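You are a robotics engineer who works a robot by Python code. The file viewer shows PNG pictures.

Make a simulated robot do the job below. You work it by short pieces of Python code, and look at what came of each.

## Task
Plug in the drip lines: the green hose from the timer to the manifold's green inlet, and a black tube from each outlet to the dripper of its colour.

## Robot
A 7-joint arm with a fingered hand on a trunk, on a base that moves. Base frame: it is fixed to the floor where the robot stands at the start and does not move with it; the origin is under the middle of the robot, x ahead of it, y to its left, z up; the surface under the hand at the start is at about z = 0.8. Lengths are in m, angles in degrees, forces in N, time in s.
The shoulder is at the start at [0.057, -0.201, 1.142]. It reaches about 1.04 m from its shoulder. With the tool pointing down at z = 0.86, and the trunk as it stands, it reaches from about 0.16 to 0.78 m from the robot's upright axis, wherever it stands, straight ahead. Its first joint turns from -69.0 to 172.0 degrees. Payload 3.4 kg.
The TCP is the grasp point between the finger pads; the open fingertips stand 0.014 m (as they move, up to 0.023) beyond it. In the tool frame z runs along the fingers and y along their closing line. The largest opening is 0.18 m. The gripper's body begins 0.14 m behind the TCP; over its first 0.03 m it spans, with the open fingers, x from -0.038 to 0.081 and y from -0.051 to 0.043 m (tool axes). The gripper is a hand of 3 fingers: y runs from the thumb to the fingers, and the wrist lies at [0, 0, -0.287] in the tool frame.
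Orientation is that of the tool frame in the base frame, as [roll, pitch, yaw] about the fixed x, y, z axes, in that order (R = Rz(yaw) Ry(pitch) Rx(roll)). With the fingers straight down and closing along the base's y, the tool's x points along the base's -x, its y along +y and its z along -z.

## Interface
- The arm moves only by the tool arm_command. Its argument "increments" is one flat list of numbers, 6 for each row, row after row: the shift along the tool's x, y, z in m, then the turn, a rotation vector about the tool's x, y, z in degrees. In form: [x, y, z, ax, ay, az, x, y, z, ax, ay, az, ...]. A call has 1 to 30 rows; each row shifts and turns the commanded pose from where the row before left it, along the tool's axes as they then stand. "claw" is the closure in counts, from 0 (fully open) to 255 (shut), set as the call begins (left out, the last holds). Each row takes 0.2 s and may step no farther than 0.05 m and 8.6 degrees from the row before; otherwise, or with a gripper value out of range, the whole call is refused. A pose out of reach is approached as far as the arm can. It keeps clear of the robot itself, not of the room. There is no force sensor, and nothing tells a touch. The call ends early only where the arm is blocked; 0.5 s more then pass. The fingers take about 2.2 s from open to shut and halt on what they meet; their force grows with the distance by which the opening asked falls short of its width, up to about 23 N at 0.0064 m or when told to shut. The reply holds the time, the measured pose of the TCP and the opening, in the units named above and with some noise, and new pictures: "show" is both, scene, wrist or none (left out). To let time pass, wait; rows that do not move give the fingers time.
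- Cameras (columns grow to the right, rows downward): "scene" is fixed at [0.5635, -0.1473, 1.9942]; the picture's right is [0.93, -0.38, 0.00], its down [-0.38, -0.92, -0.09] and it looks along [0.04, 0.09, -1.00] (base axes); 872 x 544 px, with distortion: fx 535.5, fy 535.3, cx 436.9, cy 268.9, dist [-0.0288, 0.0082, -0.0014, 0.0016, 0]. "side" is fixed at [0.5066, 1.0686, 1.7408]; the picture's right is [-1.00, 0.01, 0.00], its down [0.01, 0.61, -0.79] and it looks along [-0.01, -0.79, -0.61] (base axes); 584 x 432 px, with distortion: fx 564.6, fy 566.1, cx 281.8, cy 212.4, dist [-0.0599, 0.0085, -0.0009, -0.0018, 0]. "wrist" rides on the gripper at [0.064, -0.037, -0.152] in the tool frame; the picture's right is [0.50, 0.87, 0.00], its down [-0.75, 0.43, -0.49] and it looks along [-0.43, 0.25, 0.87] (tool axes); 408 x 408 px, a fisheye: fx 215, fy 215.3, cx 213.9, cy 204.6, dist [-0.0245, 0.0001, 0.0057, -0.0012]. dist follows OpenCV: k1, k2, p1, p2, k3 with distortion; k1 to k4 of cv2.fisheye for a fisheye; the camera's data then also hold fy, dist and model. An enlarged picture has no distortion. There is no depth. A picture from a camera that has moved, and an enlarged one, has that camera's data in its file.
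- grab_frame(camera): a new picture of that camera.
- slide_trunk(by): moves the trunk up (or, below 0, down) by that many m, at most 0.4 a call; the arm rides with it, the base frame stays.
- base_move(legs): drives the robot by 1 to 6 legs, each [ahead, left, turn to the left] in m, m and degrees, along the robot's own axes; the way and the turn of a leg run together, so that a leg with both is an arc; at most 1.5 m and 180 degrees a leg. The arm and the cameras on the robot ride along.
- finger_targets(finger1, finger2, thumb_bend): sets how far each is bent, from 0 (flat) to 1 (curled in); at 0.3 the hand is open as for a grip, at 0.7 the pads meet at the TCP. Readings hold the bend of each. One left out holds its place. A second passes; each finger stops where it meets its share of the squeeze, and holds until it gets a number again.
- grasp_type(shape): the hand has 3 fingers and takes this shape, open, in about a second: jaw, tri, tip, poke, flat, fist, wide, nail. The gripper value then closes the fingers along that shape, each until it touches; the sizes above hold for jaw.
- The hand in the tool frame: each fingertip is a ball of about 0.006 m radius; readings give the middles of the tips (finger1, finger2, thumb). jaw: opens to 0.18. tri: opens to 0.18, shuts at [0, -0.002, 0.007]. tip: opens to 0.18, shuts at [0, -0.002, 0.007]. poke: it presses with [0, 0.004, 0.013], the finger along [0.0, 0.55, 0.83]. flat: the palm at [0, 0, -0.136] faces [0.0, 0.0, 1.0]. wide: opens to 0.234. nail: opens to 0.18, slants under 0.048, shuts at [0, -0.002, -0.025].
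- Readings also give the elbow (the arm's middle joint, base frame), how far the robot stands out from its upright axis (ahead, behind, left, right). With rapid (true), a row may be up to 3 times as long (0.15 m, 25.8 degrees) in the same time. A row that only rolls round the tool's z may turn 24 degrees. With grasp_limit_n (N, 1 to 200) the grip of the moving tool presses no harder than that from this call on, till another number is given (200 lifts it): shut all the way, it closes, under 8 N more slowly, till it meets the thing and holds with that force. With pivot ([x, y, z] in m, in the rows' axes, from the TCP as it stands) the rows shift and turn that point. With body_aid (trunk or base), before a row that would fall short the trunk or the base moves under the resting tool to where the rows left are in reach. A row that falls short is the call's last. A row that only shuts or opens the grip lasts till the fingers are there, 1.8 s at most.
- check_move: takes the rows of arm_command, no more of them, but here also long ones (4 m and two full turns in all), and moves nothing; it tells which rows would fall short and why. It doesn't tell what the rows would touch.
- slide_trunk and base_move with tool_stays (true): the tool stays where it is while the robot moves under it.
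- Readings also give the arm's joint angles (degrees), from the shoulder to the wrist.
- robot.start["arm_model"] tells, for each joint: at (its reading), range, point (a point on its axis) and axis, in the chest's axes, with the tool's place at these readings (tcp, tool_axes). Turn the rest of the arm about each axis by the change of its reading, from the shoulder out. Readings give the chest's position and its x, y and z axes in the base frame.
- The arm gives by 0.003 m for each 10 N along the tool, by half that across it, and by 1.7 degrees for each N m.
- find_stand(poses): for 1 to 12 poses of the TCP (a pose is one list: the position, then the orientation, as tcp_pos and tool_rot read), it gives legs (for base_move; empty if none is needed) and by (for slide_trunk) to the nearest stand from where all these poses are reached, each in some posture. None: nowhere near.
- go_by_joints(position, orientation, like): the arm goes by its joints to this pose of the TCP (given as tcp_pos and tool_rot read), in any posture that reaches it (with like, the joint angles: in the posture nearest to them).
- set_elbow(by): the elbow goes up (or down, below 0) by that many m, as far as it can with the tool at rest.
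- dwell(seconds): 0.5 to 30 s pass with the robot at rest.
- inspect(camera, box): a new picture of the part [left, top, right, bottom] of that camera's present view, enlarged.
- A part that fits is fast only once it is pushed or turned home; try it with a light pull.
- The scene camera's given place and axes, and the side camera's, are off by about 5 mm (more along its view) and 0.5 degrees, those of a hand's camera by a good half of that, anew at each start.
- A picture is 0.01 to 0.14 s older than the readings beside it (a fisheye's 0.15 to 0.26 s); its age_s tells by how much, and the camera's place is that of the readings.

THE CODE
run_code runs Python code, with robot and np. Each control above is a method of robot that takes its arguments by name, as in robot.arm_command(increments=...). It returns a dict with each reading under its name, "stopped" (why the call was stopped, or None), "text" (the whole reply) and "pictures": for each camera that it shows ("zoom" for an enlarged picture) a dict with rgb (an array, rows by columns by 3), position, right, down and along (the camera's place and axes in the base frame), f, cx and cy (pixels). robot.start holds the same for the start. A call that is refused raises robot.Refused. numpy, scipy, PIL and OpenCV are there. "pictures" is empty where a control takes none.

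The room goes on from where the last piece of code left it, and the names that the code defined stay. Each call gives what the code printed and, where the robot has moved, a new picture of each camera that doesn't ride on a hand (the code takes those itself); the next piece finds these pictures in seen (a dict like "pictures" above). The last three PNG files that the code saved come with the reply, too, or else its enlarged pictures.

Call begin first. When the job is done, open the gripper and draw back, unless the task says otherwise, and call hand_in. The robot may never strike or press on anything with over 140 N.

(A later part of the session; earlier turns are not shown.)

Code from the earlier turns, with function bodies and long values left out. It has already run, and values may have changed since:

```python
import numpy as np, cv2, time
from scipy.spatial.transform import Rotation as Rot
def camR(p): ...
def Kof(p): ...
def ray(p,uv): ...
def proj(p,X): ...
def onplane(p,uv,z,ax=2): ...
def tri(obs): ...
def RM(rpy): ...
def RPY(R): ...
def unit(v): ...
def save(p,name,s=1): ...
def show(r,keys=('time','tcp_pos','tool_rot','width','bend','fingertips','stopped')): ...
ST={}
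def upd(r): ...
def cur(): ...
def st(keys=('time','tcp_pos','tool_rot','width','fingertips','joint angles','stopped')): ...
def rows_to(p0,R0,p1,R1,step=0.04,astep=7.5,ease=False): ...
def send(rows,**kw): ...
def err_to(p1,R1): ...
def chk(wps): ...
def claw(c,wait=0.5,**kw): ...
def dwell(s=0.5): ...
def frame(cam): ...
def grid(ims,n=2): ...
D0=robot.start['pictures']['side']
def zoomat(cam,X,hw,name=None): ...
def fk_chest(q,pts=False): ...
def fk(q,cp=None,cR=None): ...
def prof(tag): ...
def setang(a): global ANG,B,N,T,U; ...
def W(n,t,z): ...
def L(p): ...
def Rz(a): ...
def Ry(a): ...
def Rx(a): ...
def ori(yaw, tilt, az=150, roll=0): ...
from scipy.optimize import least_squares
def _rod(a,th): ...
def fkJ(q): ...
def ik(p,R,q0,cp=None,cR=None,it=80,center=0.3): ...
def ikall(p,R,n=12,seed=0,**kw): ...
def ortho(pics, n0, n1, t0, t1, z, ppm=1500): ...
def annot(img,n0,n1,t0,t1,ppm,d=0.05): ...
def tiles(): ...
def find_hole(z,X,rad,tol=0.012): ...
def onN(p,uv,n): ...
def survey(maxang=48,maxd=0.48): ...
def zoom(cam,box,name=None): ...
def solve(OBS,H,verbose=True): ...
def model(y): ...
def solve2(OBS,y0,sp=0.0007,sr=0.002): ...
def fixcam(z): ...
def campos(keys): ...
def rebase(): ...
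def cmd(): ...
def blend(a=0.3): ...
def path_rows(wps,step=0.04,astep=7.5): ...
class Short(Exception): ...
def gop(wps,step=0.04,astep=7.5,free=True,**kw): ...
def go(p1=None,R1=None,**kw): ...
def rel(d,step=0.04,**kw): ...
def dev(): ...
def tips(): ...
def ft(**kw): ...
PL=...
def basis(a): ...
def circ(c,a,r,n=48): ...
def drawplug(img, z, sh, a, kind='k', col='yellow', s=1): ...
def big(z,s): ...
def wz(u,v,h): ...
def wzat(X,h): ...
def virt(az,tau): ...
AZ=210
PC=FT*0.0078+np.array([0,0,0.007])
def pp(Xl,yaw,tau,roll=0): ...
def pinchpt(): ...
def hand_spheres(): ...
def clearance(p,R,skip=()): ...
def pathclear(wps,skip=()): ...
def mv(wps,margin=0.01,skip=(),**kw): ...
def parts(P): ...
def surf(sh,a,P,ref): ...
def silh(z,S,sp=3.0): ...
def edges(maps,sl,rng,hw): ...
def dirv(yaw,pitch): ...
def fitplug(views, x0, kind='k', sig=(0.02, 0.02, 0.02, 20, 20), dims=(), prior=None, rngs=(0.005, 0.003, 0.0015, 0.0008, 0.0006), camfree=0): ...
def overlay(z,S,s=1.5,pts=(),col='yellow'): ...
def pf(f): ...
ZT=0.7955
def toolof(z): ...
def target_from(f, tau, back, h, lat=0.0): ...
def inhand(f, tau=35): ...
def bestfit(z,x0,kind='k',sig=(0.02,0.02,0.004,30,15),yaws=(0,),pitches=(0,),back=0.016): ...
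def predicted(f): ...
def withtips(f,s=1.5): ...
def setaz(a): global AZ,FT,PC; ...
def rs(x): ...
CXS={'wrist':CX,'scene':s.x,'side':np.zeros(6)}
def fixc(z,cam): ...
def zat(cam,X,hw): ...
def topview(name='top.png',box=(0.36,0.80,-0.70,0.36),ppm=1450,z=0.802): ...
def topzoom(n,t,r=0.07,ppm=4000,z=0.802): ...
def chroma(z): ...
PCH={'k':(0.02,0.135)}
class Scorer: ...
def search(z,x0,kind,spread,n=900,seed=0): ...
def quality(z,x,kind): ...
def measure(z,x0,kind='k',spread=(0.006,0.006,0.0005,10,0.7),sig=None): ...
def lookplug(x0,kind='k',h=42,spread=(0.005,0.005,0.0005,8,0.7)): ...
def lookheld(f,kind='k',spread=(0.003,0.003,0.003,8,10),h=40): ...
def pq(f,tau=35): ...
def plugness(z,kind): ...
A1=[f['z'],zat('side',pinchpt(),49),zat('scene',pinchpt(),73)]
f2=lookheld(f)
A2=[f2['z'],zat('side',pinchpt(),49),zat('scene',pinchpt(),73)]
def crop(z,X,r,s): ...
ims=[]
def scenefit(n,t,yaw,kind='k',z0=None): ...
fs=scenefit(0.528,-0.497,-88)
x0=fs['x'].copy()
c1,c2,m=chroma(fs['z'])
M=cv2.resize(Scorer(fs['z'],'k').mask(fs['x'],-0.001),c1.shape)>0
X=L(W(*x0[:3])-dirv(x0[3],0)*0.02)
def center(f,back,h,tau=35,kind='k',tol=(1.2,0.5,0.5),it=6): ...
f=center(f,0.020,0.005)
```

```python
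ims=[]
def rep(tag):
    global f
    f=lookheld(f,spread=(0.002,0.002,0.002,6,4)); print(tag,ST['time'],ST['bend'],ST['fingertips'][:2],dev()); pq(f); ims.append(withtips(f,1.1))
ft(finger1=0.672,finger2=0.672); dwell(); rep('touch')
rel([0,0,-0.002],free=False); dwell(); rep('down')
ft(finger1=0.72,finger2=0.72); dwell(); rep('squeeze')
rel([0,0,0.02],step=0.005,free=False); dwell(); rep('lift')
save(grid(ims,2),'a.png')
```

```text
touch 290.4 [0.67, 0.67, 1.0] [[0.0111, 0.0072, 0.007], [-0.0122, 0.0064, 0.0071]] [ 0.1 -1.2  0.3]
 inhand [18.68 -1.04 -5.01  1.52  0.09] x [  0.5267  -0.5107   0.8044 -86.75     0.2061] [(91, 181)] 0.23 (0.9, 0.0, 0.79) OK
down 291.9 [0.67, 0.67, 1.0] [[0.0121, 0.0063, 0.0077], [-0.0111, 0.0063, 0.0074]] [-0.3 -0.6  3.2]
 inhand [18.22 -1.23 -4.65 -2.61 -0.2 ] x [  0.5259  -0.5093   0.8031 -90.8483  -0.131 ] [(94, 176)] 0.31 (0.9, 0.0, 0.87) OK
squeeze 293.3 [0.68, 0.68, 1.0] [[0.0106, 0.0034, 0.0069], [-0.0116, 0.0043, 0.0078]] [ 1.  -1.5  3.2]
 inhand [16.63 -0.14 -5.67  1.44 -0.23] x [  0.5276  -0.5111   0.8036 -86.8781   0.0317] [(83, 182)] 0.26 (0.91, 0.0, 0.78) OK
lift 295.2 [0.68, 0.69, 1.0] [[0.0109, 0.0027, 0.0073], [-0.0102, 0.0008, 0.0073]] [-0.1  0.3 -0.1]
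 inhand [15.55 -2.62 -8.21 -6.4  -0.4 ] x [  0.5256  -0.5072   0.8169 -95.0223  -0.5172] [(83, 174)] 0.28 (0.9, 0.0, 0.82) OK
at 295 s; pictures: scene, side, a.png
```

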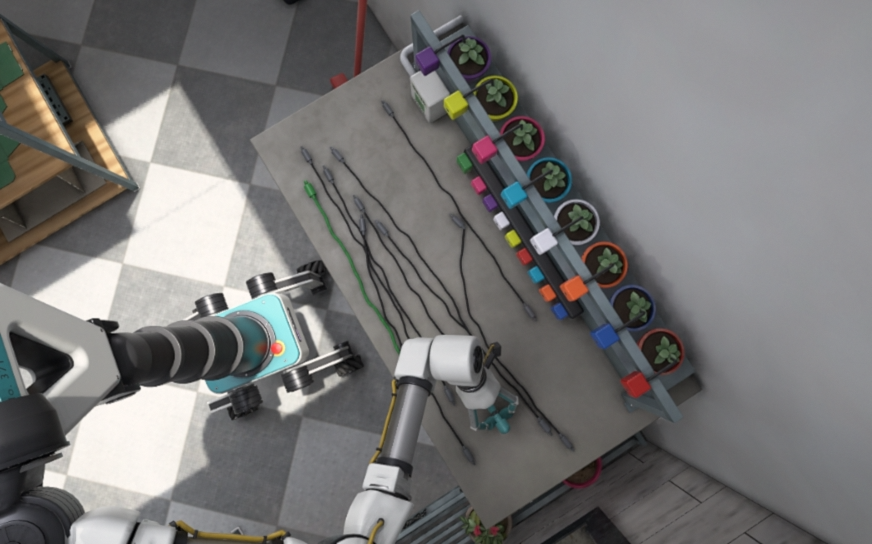

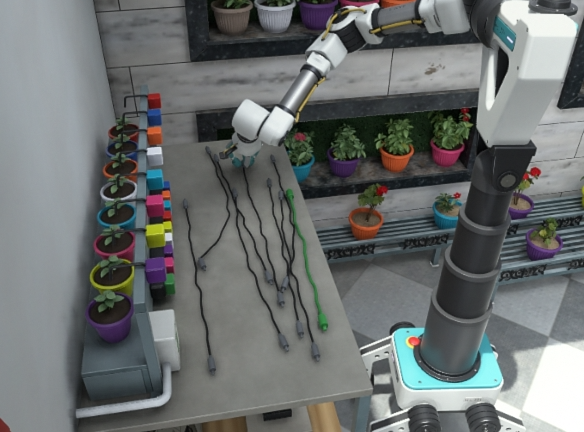

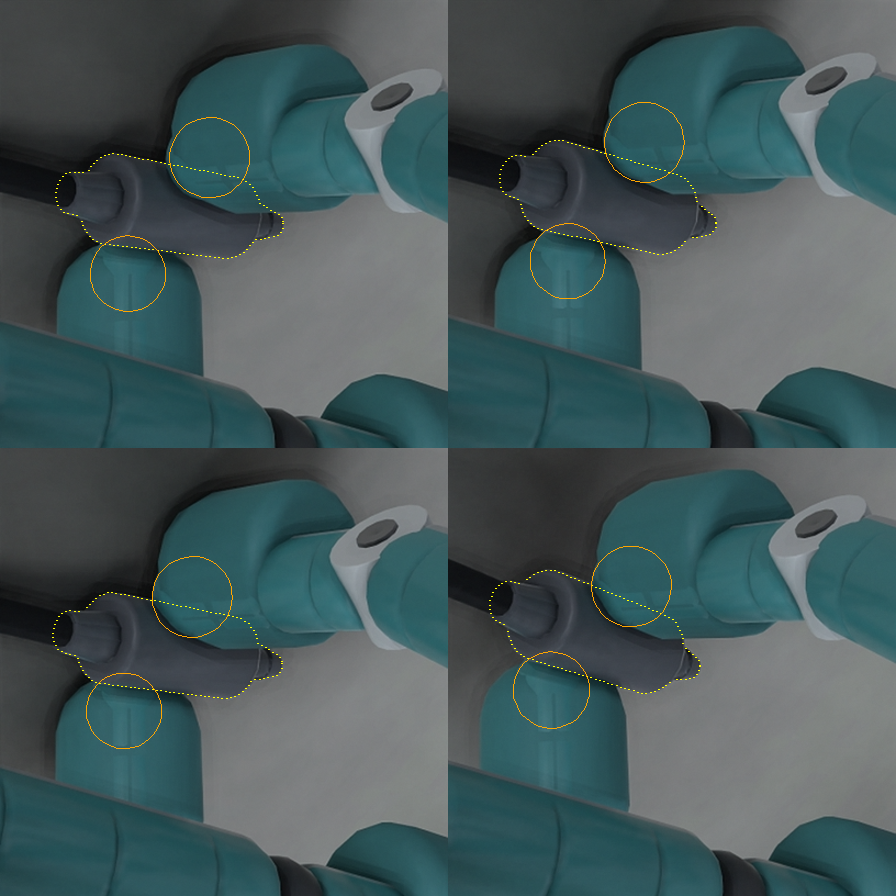

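```python
ims=[]
dwell(5); rep('wait5')
mv([pp((0.56,-0.50,0.85),-45,35),pp((0.60,-0.48,0.85),0,35)],step=0.015,astep=4); dwell(); rep('turn')
for zz in (0.90,0.95):
    mv(pp((0.60,-0.48,zz),0,35),step=0.01); dwell(); rep('z%.2f'%zz)
    if not f['ok']: break
save(grid(ims,2),'a.png'); zoomat('side',pinchpt(),70,'b.png');
```

```text
wait5 300.2 [0.68, 0.69, 1.0] [[0.0109, 0.0027, 0.0073], [-0.0102, 0.0008, 0.0073]] [-0.1  0.3 -0.2]
 inhand [15.69 -2.66 -8.38 -6.42 -0.38] x [  0.5255  -0.5073   0.8166 -95.031   -0.4991] [(83, 174)] 0.23 (0.89, 0.0, 0.82) OK
turn 305.8 [0.67, 0.71, 1.0] [[0.0097, 0.0081, 0.0069], [-0.007, -0.0044, 0.0054]] [-0.8 -0.1  0.5]
 inhand [ 10.72  -0.89  -5.18 -21.64  -7.88] x [  0.609   -0.4829   0.8429 -21.9835  -7.9649] [(39, 148)] 0.56 (0.82, 0.24, 0.78) BAD
z0.90 307.7 [0.71, 0.74, 1.0] [[0.0008, 0.005, 0.0055], [0.0041, -0.0065, 0.0012]] [-1.2  0.1  0.8]
 inhand [ 10.72  -0.89  -5.18 -21.64  -7.88] x [  0.6103  -0.4803   0.8938 -21.8656  -7.8584] [(0, 147)] 9 (0.0, 0.0, 0.1) BAD
at 308 s; pictures: scene, side, a.png, b.png
```

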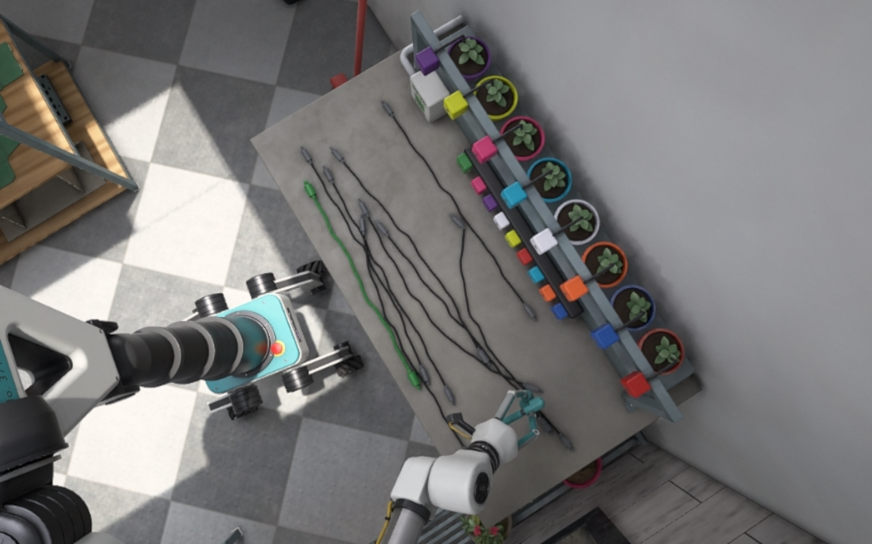

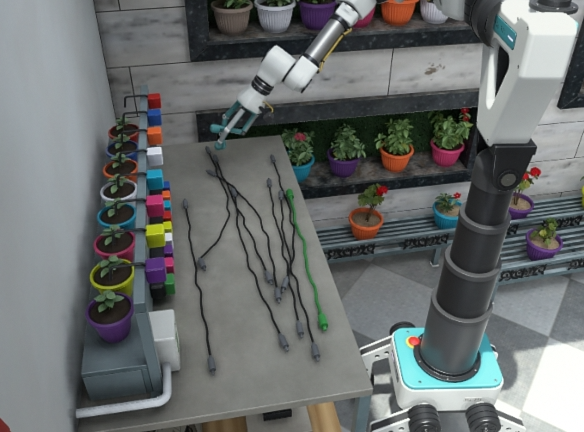

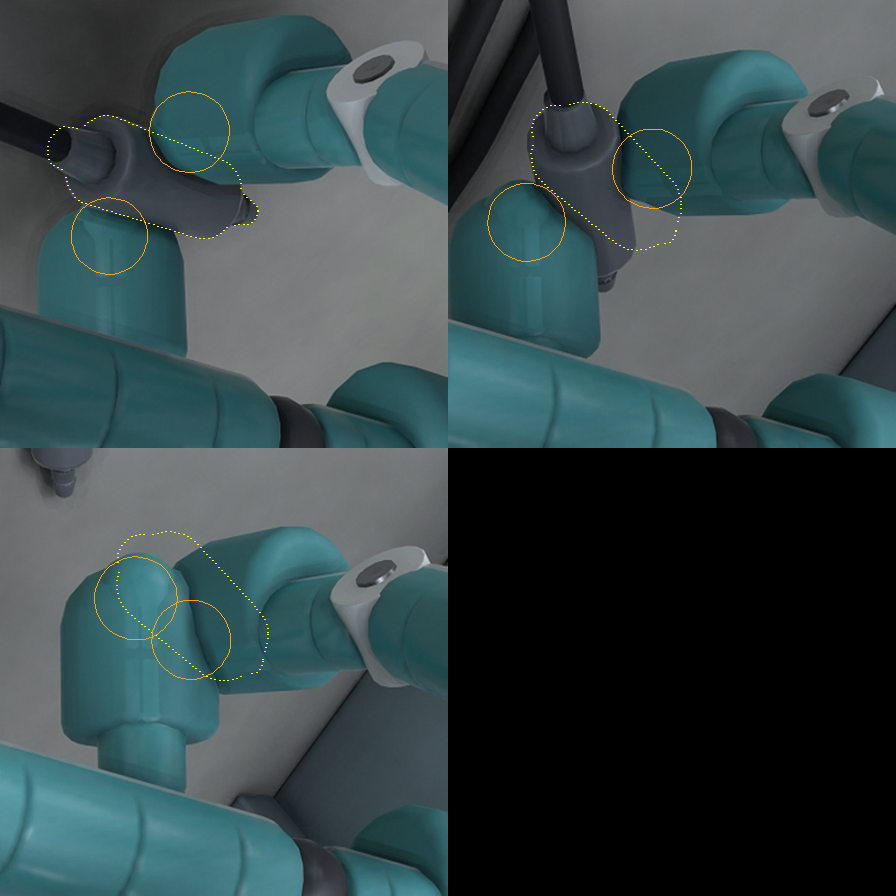

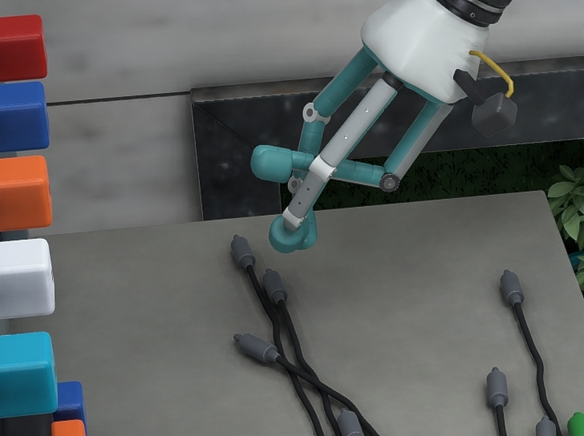

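```python
ft(finger1=0.55,finger2=0.55); ft(thumb_bend=0.55); ft(thumb_bend=0.55); ft(finger1=1.0); ft(finger1=1.0); ft(finger2=0.63,thumb_bend=0.645); print(ST['bend'],ST['fingertips'])
setaz(210); mv(pp((0.60,-0.64,0.98),0,35)); topview('a.png')
def center(f,back,h,lat=0.0,tau=35,kind='k',tol=(1.2,0.5,0.5),it=6):
    # lat: the plug lies that far to the left of the pinch point
    for i in range(it):
        if not f['ok']: save(withtips(f),'bad.png'); raise Short('bad fit')
        ih=inhand(f,tau); e=np.array([ih[0]-back*1000,ih[1]-lat*1000,ih[2]+h*1000])
        if np.all(np.abs(e)<tol) and abs(ih[3])<1.5: break
        p1,R1=target_from(f,tau,back,h,-lat); pc,Rc=cmd()
        if np.linalg.norm(p1-pc)<0.003: p1=pc+(p1-pc)*0.8
        mv((p1,R1),margin=-0.02,free=False); dwell(); x=f['x'].copy(); x[2]=ZT+PL[kind]['R']; x[4]=0
        f=lookplug(x,kind,spread=(0.002,0.002,0.0005,3,0.7)); print('  c',inhand(f,tau),dev(),f['q'],f['n'])
    return f
print(np.array(ST['fingertips'])@(ori(0,35,AZ).T@B))
```

```text
[1.0, 0.63, 0.64] [[-0.0376, -0.0225, -0.0686], [-0.0199, 0.0113, 0.0067], [-0.0002, -0.0199, 0.0064]]
[[-0.0035 -0.0007  0.0813]
 [ 0.0133  0.0197  0.0012]
 [ 0.012  -0.0171  0.0006]]
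at 320 s; pictures: scene, side, a.png
```

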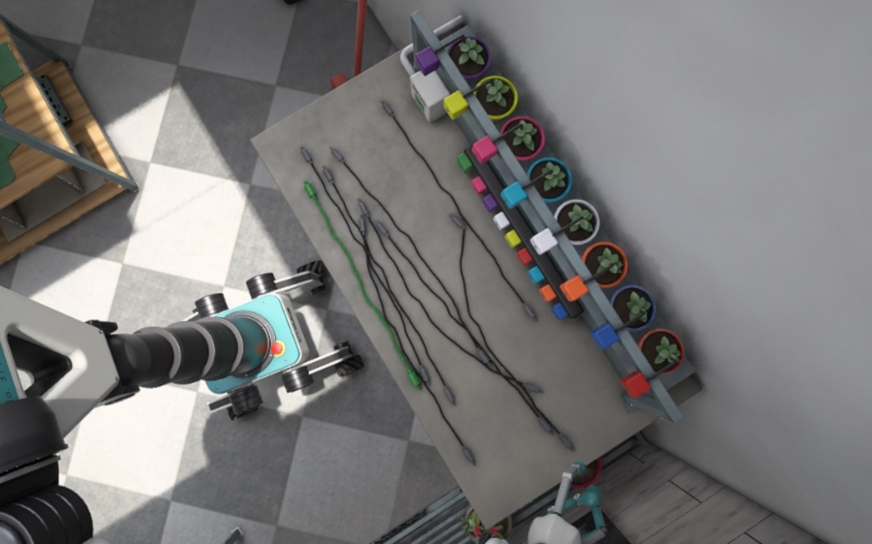

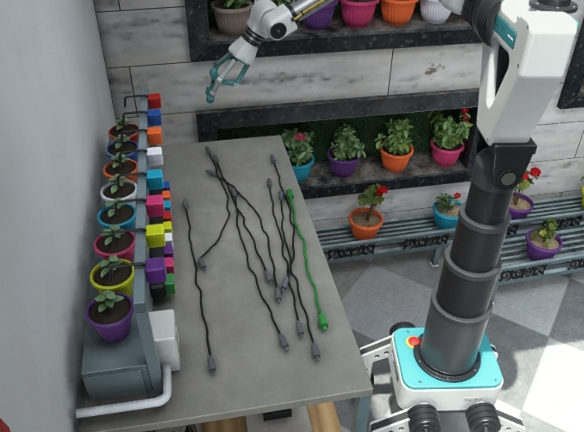

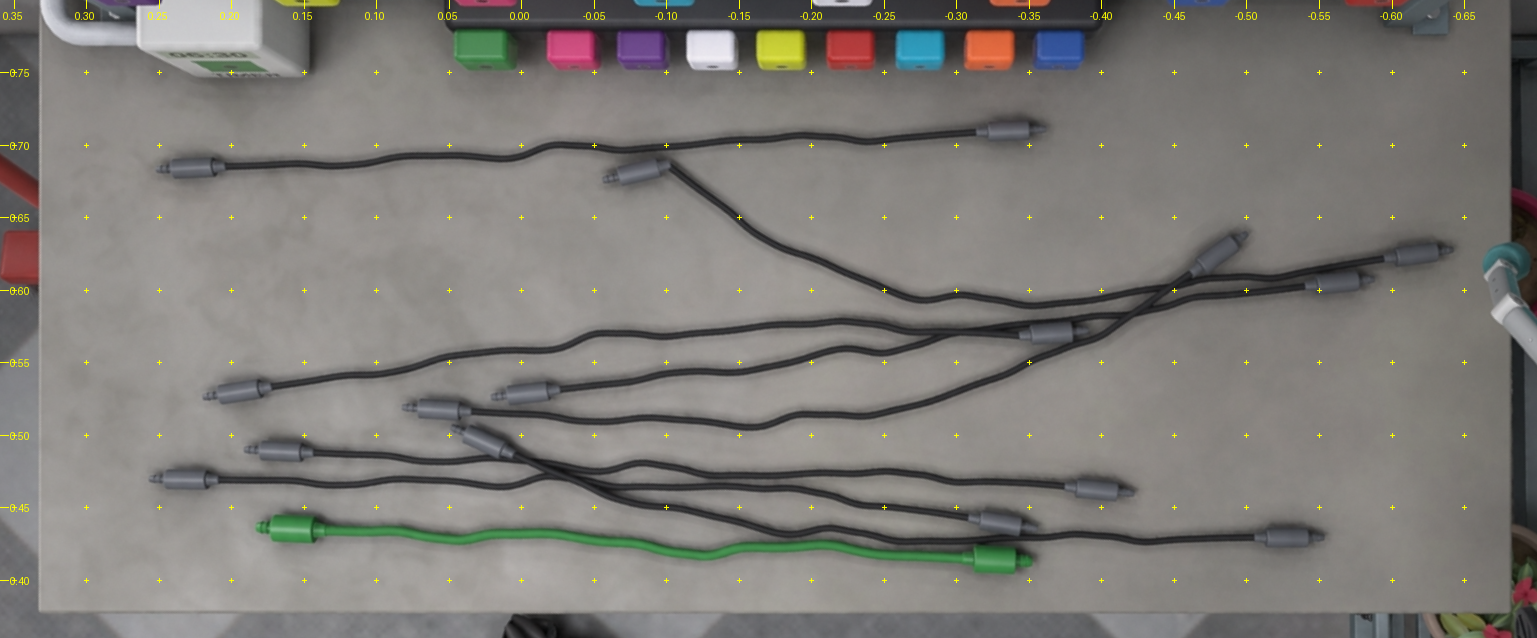

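```python
pl=[(0.684,0.226,90),(0.711,-0.337,-88),(0.530,0.194,98),(0.529,-0.006,95),(0.489,0.165,88),(0.469,0.231,90),(0.462,-0.398,-93),(0.430,-0.529,-89),(0.626,-0.617,-83),(0.681,-0.081,101)]
Xs=[];dcs=[];ims=[]
for n,t,y in pl:
    fs=scenefit(n,t,y); Xc=W(*fs['x'][:3])-dirv(fs['x'][3],0)*0.0145
    Z=zat('side',Xc,49); Z=crop(Z,Xc,110,1); c1,c2,m=chroma(Z); Z['pch']=(0.08,0.09,np.median(c2)+0.005)
    g=measure(Z,fs['x']+[0.003,0.012,0,0,0],spread=(0.005,0.008,0.0001,2,0.2)); Xg=W(*g['x'][:3])-dirv(g['x'][3],0)*0.0145
    print(fs['x'].round(4),fs['q'],(g['x']-fs['x']).round(4),g['q'],g['n'],np.median(c1).round(3),np.median(c2).round(3)); ims.append(overlay(Z,g['geo'][0],1.3))
    if fs['ok'] and g['ok']: Xs.append(Xc); dcs.append(camR(Z)@unit(Xg-Z['position']))
save(grid(ims,5),'a.png')
```

```text
[ 0.6836  0.2398  0.8023 92.7089 -0.0477] (0.9, 0.03, 1.0) [ 0.0073  0.0081 -0.      0.0611  0.0914] (0.86, 0.0, 1.0) [(135, 174)] 0.011 -0.031
[  0.7105  -0.3498   0.8024 -87.4173   0.0087] (0.91, 0.02, 1.0) [ 0.0073  0.0108 -0.     -0.3393 -0.0474] (0.78, 0.0, 1.0) [(84, 99)] 0.012 -0.028
[ 0.5279  0.2076  0.8024 98.8187 -0.0172] (0.93, 0.03, 1.0) [ 0.0071  0.0081 -0.      0.0984  0.065 ] (0.89, 0.01, 1.0) [(130, 166)] 0.018 -0.029
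[ 0.5274  0.0091  0.8024 96.6048  0.0216] (0.95, 0.04, 1.0) [ 0.0073  0.0085 -0.      0.2114  0.0756] (0.85, 0.02, 1.0) [(103, 134)] 0.014 -0.027
[ 0.4894  0.1791  0.8024 87.5334 -0.0609] (0.91, 0.03, 1.0) [ 0.0072  0.0082 -0.     -0.2374  0.0965] (0.86, 0.02, 1.0) [(116, 157)] 0.019 -0.029
[ 0.4696  0.2446  0.8024 89.3481 -0.0524] (0.93, 0.03, 1.0) [ 0.0071  0.008  -0.     -0.2183  0.0879] (0.88, 0.01, 1.0) [(158, 169)] 0.018 -0.031
[  0.4609  -0.4105   0.8024 -95.8682   0.0009] (0.91, 0.02, 1.0) [ 0.0078  0.0115 -0.     -0.389  -0.0629] (0.78, 0.01, 1.0) [(82, 92)] 0.013 -0.03
[  0.4294  -0.5414   0.8023 -90.2239  -0.041 ] (0.92, 0.02, 1.0) [ 0.0081  0.0129 -0.     -0.3312 -0.0466] (0.76, 0.01, 1.0) [(61, 81)] 0.016 -0.031
[  0.6264  -0.6304   0.8023 -82.318   -0.1231] (0.9, 0.01, 1.0) [ 0.0078  0.0136 -0.     -0.9493 -0.0452] (0.71, 0.0, 1.0) [(56, 78)] 0.016 -0.031
[  0.6783  -0.0676   0.8024 103.2538   0.0228] (0.95, 0.02, 1.0) [ 0.0074  0.0089 -0.     -1.0178  0.1456] (0.87, 0.01, 1.0) [(122, 126)] 0.015 -0.028
at 320 s; pictures: a.png
```

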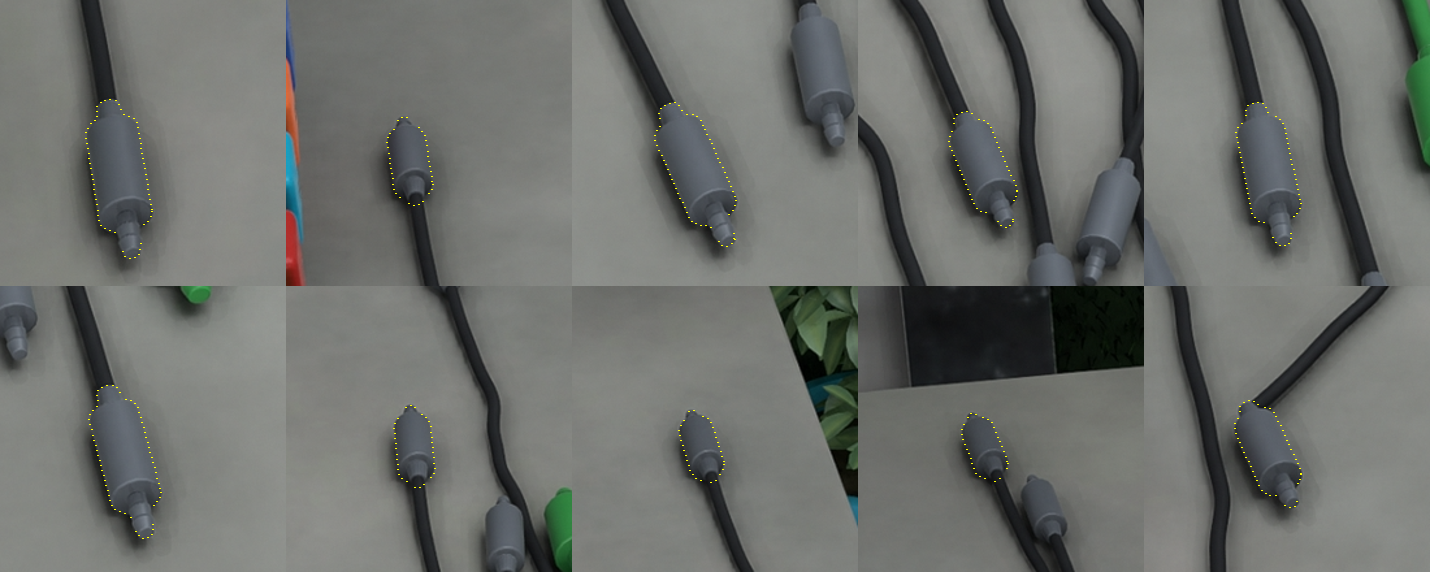

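```python
dd=[(0.0073,0.0081),(0.0073,0.0108),(0.0071,0.0081),(0.0073,0.0085),(0.0072,0.0082),(0.0071,0.008),(0.0078,0.0115),(0.0081,0.0129),(0.0078,0.0136),(0.0074,0.0089)]
Xs=np.array([W(n,t,0.8024) for n,t,y in pl]); dcs=np.array([camR(D0)@unit(X+W(a,b,0)-D0['position']) for X,(a,b) in zip(Xs,dd)])
def rs(x):
    c=Rot.from_rotvec(x[3:]).apply((Xs-D0['position'])@camR(D0).T-x[:3]); return np.r_[(c-dcs*np.sum(c*dcs,1)[:,None]).ravel()/0.0002,x[:3]/0.006,x[3:]/0.009]
s=least_squares(rs,np.zeros(6),x_scale='jac'); CXS['side']=s.x; print(s.x[:3],np.degrees(s.x[3:]),np.abs(s.fun[:-6]).max()*0.2)
fs=scenefit(0.430,-0.529,-89); x0=fs['x'].copy(); X=L(W(*x0[:3])-dirv(x0[3],0)*0.02)
mv([pp((0.52,-0.58,0.92),-50,35),pp((X[0],X[1],0.86),x0[3],35),pp((X[0],X[1],0.825),x0[3],35)],margin=0.004); dwell()
f=lookplug(x0); pq(f)
f=center(f,0.020,0.009,0.002,tol=(3,1,2)); f=center(f,0.020,0.005,0.002); ims=[withtips(f,1.1)]
def gtips(tau=35): return ((np.array(ST['fingertips'])[1:]-PC)@(ori(0,tau,AZ).T@B)*1000).round(1).tolist()
def rep(tag):
    global f
    f=lookheld(f,spread=(0.002,0.002,0.002,6,4)); print(tag,ST['time'],ST['bend'],gtips(),dev()); pq(f); ims.append(withtips(f,1.1))
ft(finger2=0.665,thumb_bend=0.68); dwell(); rep('touch')
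rel([0,0,-0.0015],free=False); ft(finger2=0.68,thumb_bend=0.695); dwell(); rep('squeeze')
rel([0,0,0.02],step=0.005,free=False); dwell(); rep('lift')
save(grid(ims,2),'a.png')
```

```text
[0.0053 0.0005 0.0074] [-0.28   -0.0134 -0.0075] 0.21269599537182549
 inhand [ 21.58   1.29 -19.58  -0.17  -0.22] x [  0.4304  -0.5443   0.8021 -90.3108   0.0556] [(131, 180)] 0.24 (0.91, 0.0, 0.95) OK
  c [19.44  2.71 -8.33  0.15  0.34] [ 0.  -1.2 -2.3] (0.91, 0.0, 1.0) [(145, 182)]
  c [19.67  1.33 -5.51  0.3  -0.16] [ 1.5 -1.2 -1. ] (0.91, 0.0, 1.0) [(144, 181)]
  c [21.08  2.78 -4.77 -0.46  0.23] [ 0.6  0.5 -1.4] (0.91, 0.0, 1.0) [(146, 181)]
  c [19.34  1.81 -4.81  0.07 -0.09] [ 1.1 -0.3 -0.4] (0.9, 0.0, 1.0) [(143, 179)]
touch 331.3 [1.0, 0.66, 0.68] [[-0.6, 14.5, -0.4], [-2.0, -8.8, -1.5]] [ 1.2 -0.5 -0.2]
 inhand [17.8   3.85 -4.95 -0.25  0.38] x [  0.4331  -0.5417   0.8035 -90.6097   0.4647] [(81, 185)] 0.32 (0.88, 0.0, 0.77) OK
squeeze 333.8 [1.0, 0.66, 0.69] [[1.1, 13.3, -2.8], [-0.9, -9.5, -3.8]] [ 1.6  1.6 -0.1]
 inhand [18.56  2.21 -5.05 -3.39  0.27] x [  0.4323  -0.5408   0.8052 -93.6359   0.3598] [(77, 187)] 0.29 (0.9, 0.0, 0.75) OK
lift 336.1 [1.0, 0.66, 0.69] [[-0.6, 13.2, -0.3], [-2.1, -7.3, -2.3]] [ 1.5  0.2 -0.5]
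 inhand [18.35  3.62 -5.56 -3.72  1.77] x [  0.4322  -0.541    0.8209 -94.0074   1.8874] [(85, 190)] 0.31 (0.92, 0.0, 0.71) OK
at 336 s; pictures: scene, side, a.png
```

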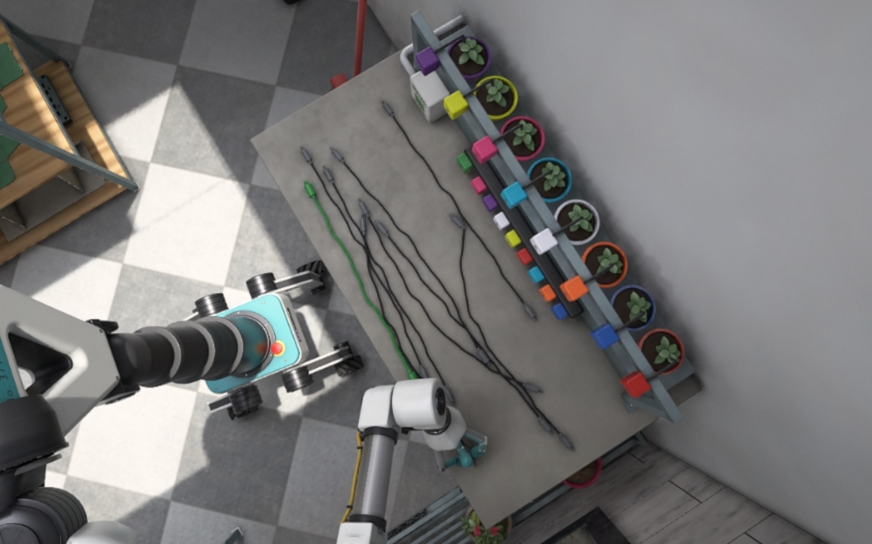

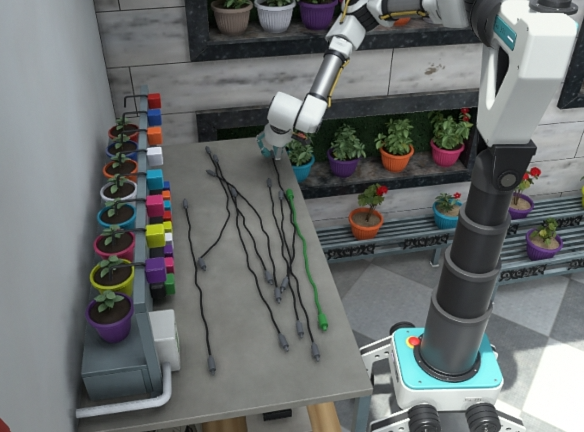

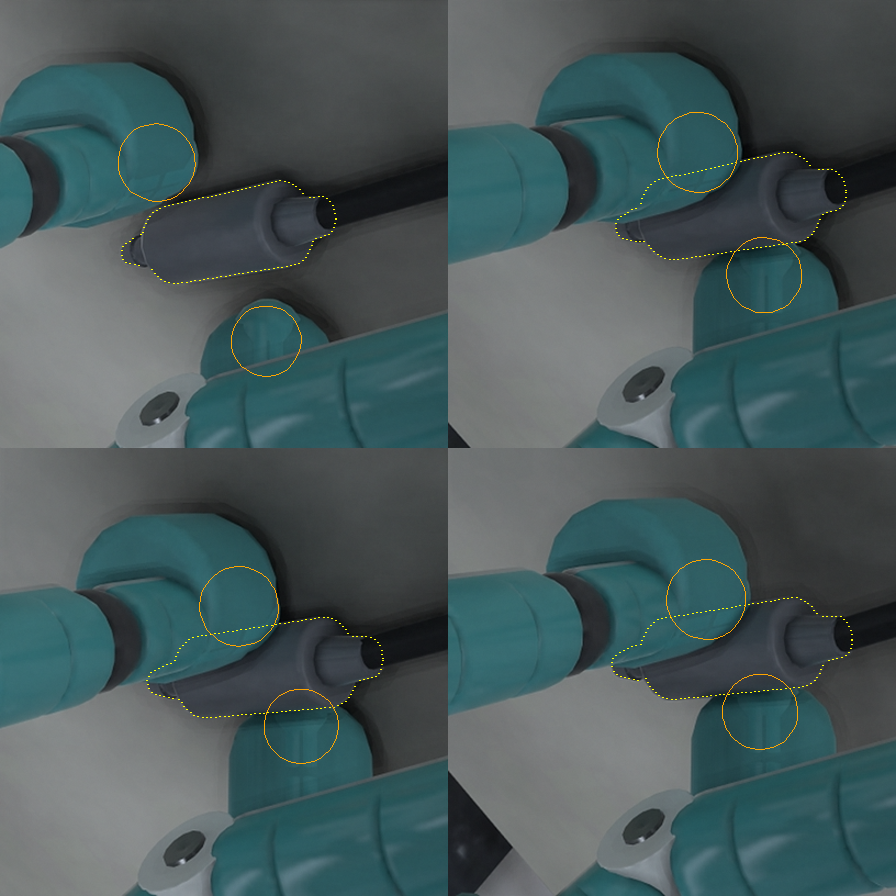

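```python
ims=[]
for (n,t,z,y) in [(0.45,-0.55,0.835,-65),(0.48,-0.55,0.845,-35),(0.52,-0.54,0.85,0),(0.52,-0.54,0.90,0),(0.52,-0.54,0.96,0),(0.52,-0.54,1.03,0)]:
    mv(pp((n,t,z),y,35),step=0.015,astep=4,margin=0.005); dwell(); rep('%.2f %d'%(z,y)); ih=inhand(f)
    if abs(ih[3])>15 or ih[2]<-9 or not f['ok']: break
save(grid(ims,3),'a.png'); zoomat('side',pinchpt(),49,'b.png');
```

```text
0.83 -65 338.7 [1.0, 0.66, 0.69] [[0.2, 12.6, -1.6], [-2.1, -7.3, -2.3]] [0.6 0.4 0.3]
 inhand [18.4   3.21 -5.43 -5.45  2.35] x [  0.4593  -0.5655   0.8263 -70.5045   2.5107] [(82, 192)] 0.21 (0.83, 0.0, 0.69) BAD
at 339 s; pictures: scene, side, a.png, b.png
```

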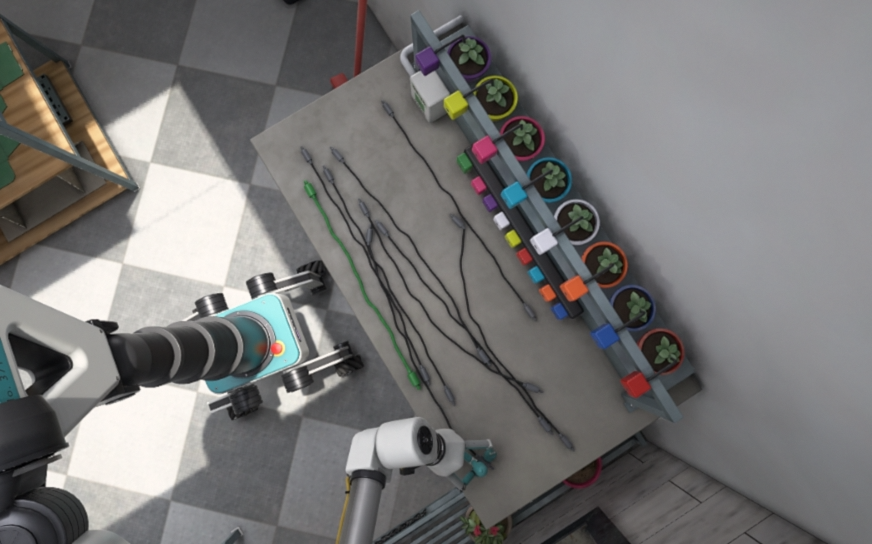

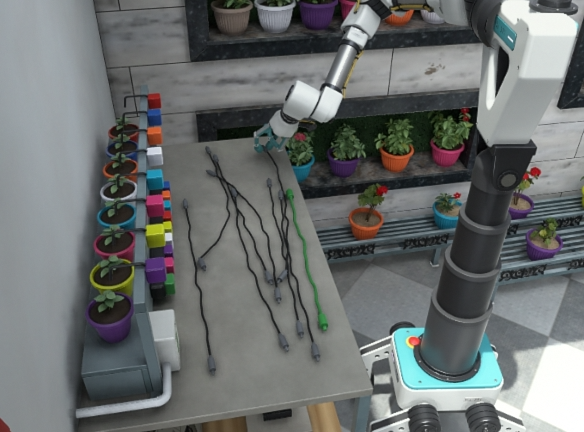

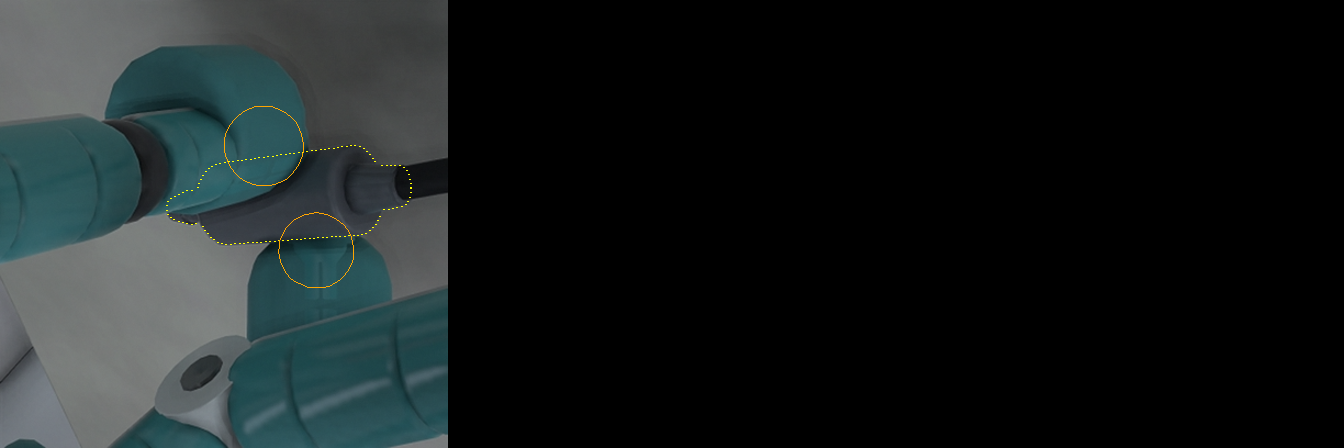

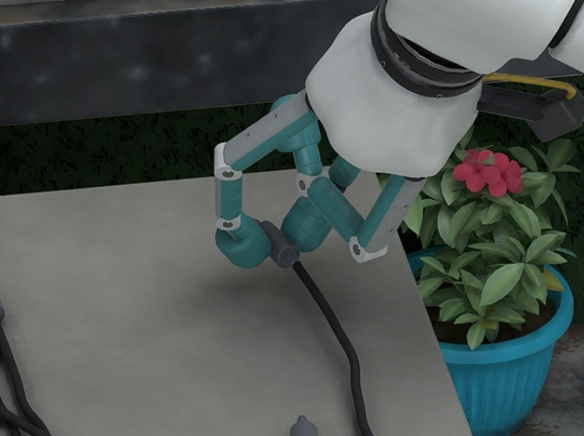

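```python
def measure(z,x0,kind='k',spread=(0.006,0.006,0.0005,10,0.7),sig=None):
    x=search(z,x0,kind,spread);sg=np.array(spread)*[3,3,3,3,1.5] if sig is None else sig
    f=fitplug([z],x,kind,sig=sg,prior=x0,rngs=(0.0015,0.001,0.0007,0.0005));f['z']=z;f['q']=quality(z,f['x'],kind)
    p,R=toolof(z);f['sh_t']=R.T@(W(*f['x'][:3])-p);f['a_t']=R.T@dirv(*f['x'][3:5])
    f['ok']=f['q'][0]>0.7 and f['q'][1]<0.2 and f['n'][0][0]>=45 and f['med']<0.7
    return f
ims=[]
for (n,t,z,y) in [(0.50,-0.55,0.845,-35),(0.54,-0.54,0.85,0),(0.54,-0.54,0.90,0),(0.54,-0.54,0.96,0),(0.54,-0.54,1.03,0)]:
    mv(pp((n,t,z),y,35),step=0.015,astep=4,margin=0.005); dwell(); rep('%.2f %d'%(z,y)); ih=inhand(f)
    if abs(ih[3])>15 or ih[2]<-9 or not f['ok']: break
save(grid(ims,3),'a.png'); zoomat('side',pinchpt(),49,'b.png');
```

```text
0.84 -35 341.5 [1.0, 0.66, 0.69] [[1.0, 13.3, -0.4], [-3.1, -7.4, -2.1]] [ 0.3 -0.7 -0.2]
 inhand [18.79  2.46 -5.18 -8.67  3.7 ] x [  0.5157  -0.5587   0.8378 -43.839    3.709 ] [(72, 194)] 0.24 (0.82, 0.08, 0.66) OK
0.85 0 344.3 [1.0, 0.68, 0.69] [[-3.4, 9.9, -1.6], [-2.3, -7.9, -2.1]] [ 0.4 -0.2 -0.1]
 inhand [18.79  2.47 -5.17 -9.53  3.62] x [ 0.558  -0.5394  0.8421 -9.79    3.6274] [(2, 196)] 1.82 (0.08, 0.0, 0.46) BAD
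at 344 s; pictures: scene, side, a.png, b.png
```

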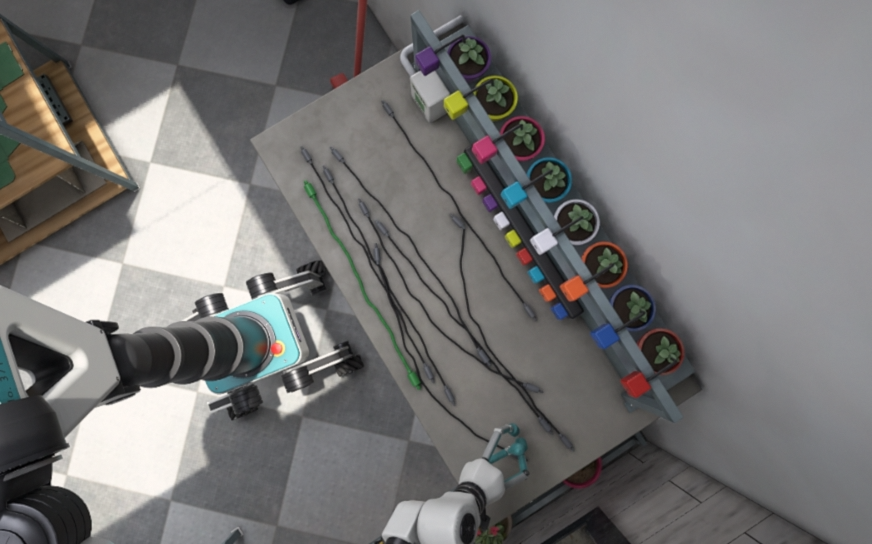

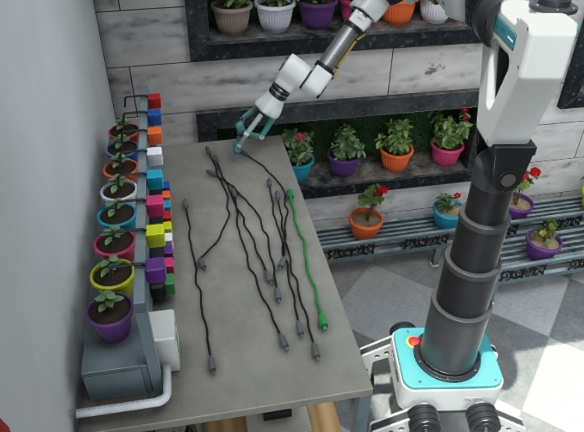

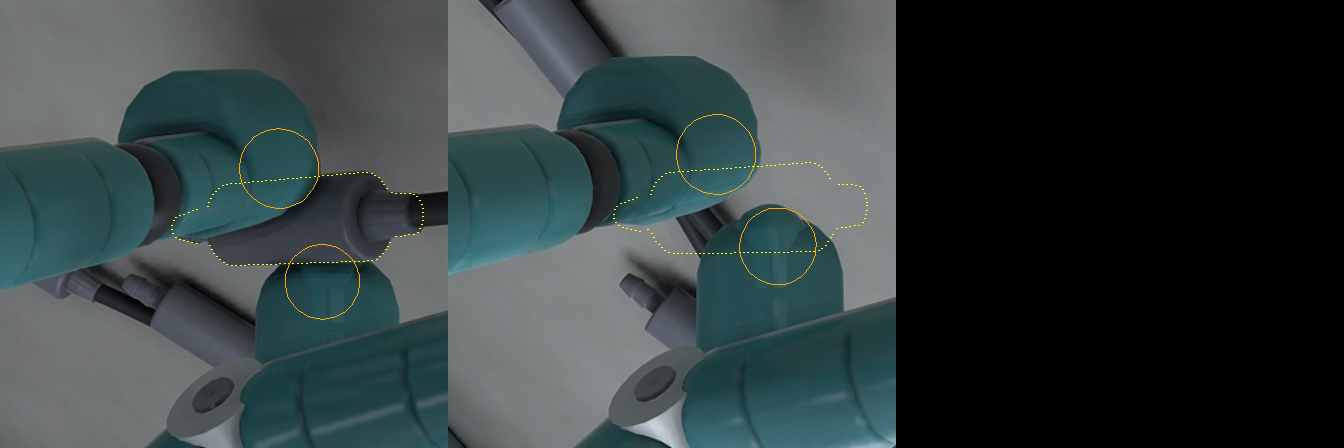

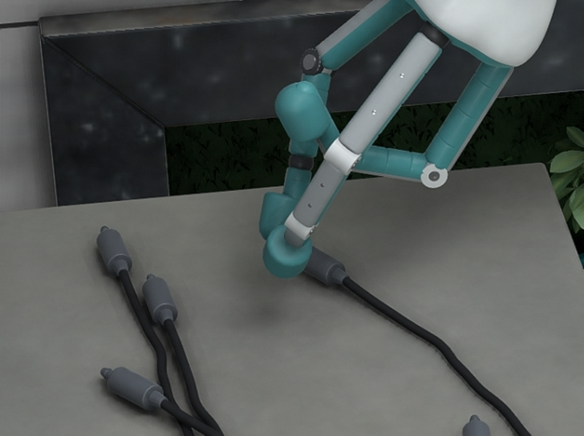

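```python
mv(pp((0.56,-0.64,0.98),0,20)); ft(finger2=0.5,thumb_bend=0.5); upd(robot.grasp_type(shape='nail')); claw(205); print(ST['fingertips'],ST['width'])
img,Z=topzoom(0.53,-0.54,0.1,3000); save(img,'a.png')
```

```text
[[0.0208, 0.0104, -0.0246], [-0.0213, 0.012, -0.0254], [-0.0004, -0.0226, -0.0249]] 0.0352
at 352 s; pictures: scene, side, a.png
```

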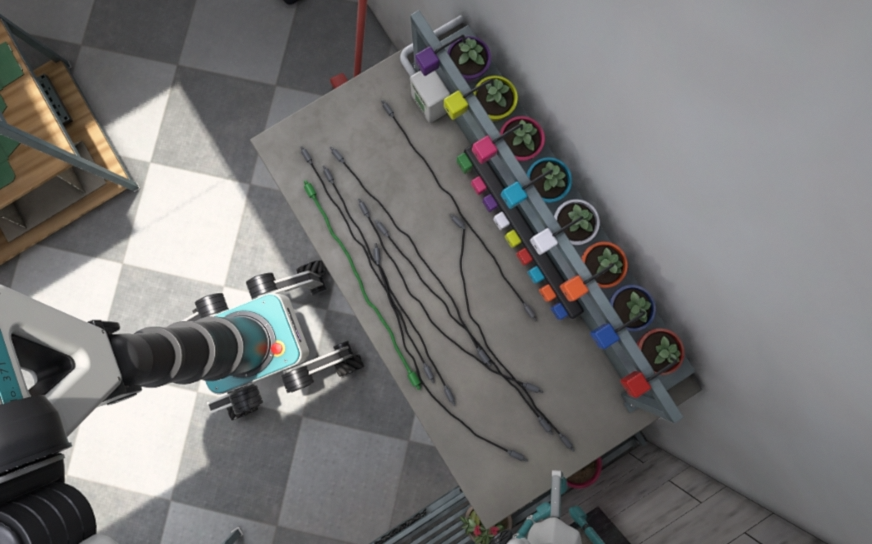

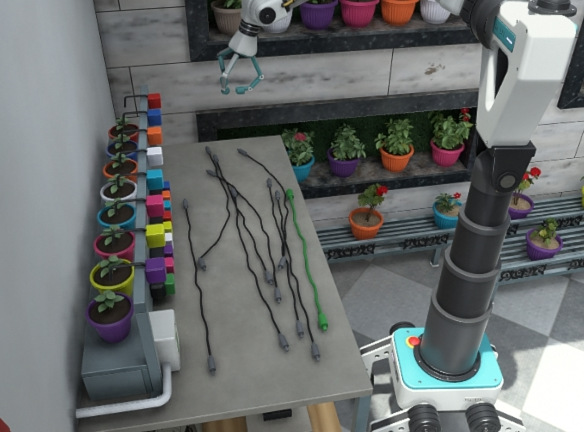

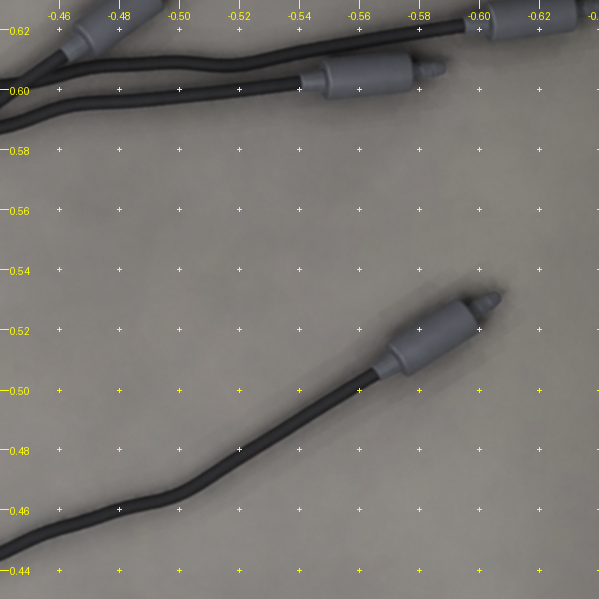

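```python
fs=scenefit(0.5175,-0.585,-58); pq(fs); x0=fs['x'].copy(); yaw=x0[3]; Xc=W(*x0[:3])-dirv(yaw,0)*0.0155
R=ori(yaw,0,180); pt=Xc-R@np.array([0,-0.004,0]); 
def at(z): return np.r_[pt[:2],z],R
mv([at(0.88),at(0.81)],margin=0.0); dwell(); f=lookplug(x0); pq(f); print(f['sh_t'],f['a_t'])
for z in (0.80,0.795,0.792,0.789,0.786,0.783):
    go(*at(z),free=False); dwell(); print(z,dev(),ST['fingertips'])
    if dev()[2]>2: break
f=lookplug(x0); print(f['sh_t'],f['a_t']); save(grid([withtips(f),zoomat('side',Xc,49)]),'a.png')
```

```text
inhand [ 579.09  829.97 -384.29  129.72   -7.85] x [  0.5251  -0.596    0.8023 -57.6845  -0.0585] [(165, 201)] 0.4 (0.91, 0.02, 1.0) OK
 inhand [ 4.97  6.79  4.57 35.28 30.32] x [  0.5272  -0.5945   0.8018 -57.7703   0.4012] [(207, 221)] 0.36 (0.96, 0.02, 1.0) OK
[-0.0159 -0.0014  0.0061] [-1.     -0.0016 -0.0094]
0.8 [-0.3 -0.4 -0.7] [[0.0208, 0.0104, -0.0246], [-0.0213, 0.012, -0.0254], [-0.0004, -0.0226, -0.0249]]
0.795 [-0.2 -0.4 -0.6] [[0.0208, 0.0104, -0.0246], [-0.0213, 0.012, -0.0254], [-0.0004, -0.0226, -0.0249]]
0.792 [ 0.3 -1.2 -0.6] [[0.0208, 0.0104, -0.0246], [-0.0213, 0.012, -0.0254], [-0.0004, -0.0226, -0.0249]]
0.789 [-0.3 -1.9 -0.3] [[0.0208, 0.0104, -0.0246], [-0.0213, 0.012, -0.0254], [-0.0004, -0.0226, -0.0249]]
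0.786 [ 0.6  0.6 -0.5] [[0.0208, 0.0104, -0.0246], [-0.0213, 0.012, -0.0254], [-0.0004, -0.0226, -0.0249]]
0.783 [ 1.  -0.7 -1.9] [[0.0208, 0.0104, -0.0246], [-0.0213, 0.012, -0.0254], [-0.0006, -0.0241, -0.0254]]
[-0.016  -0.0012 -0.0218] [-1.     -0.0012 -0.0096]
at 363 s; pictures: scene, side, a.png
```

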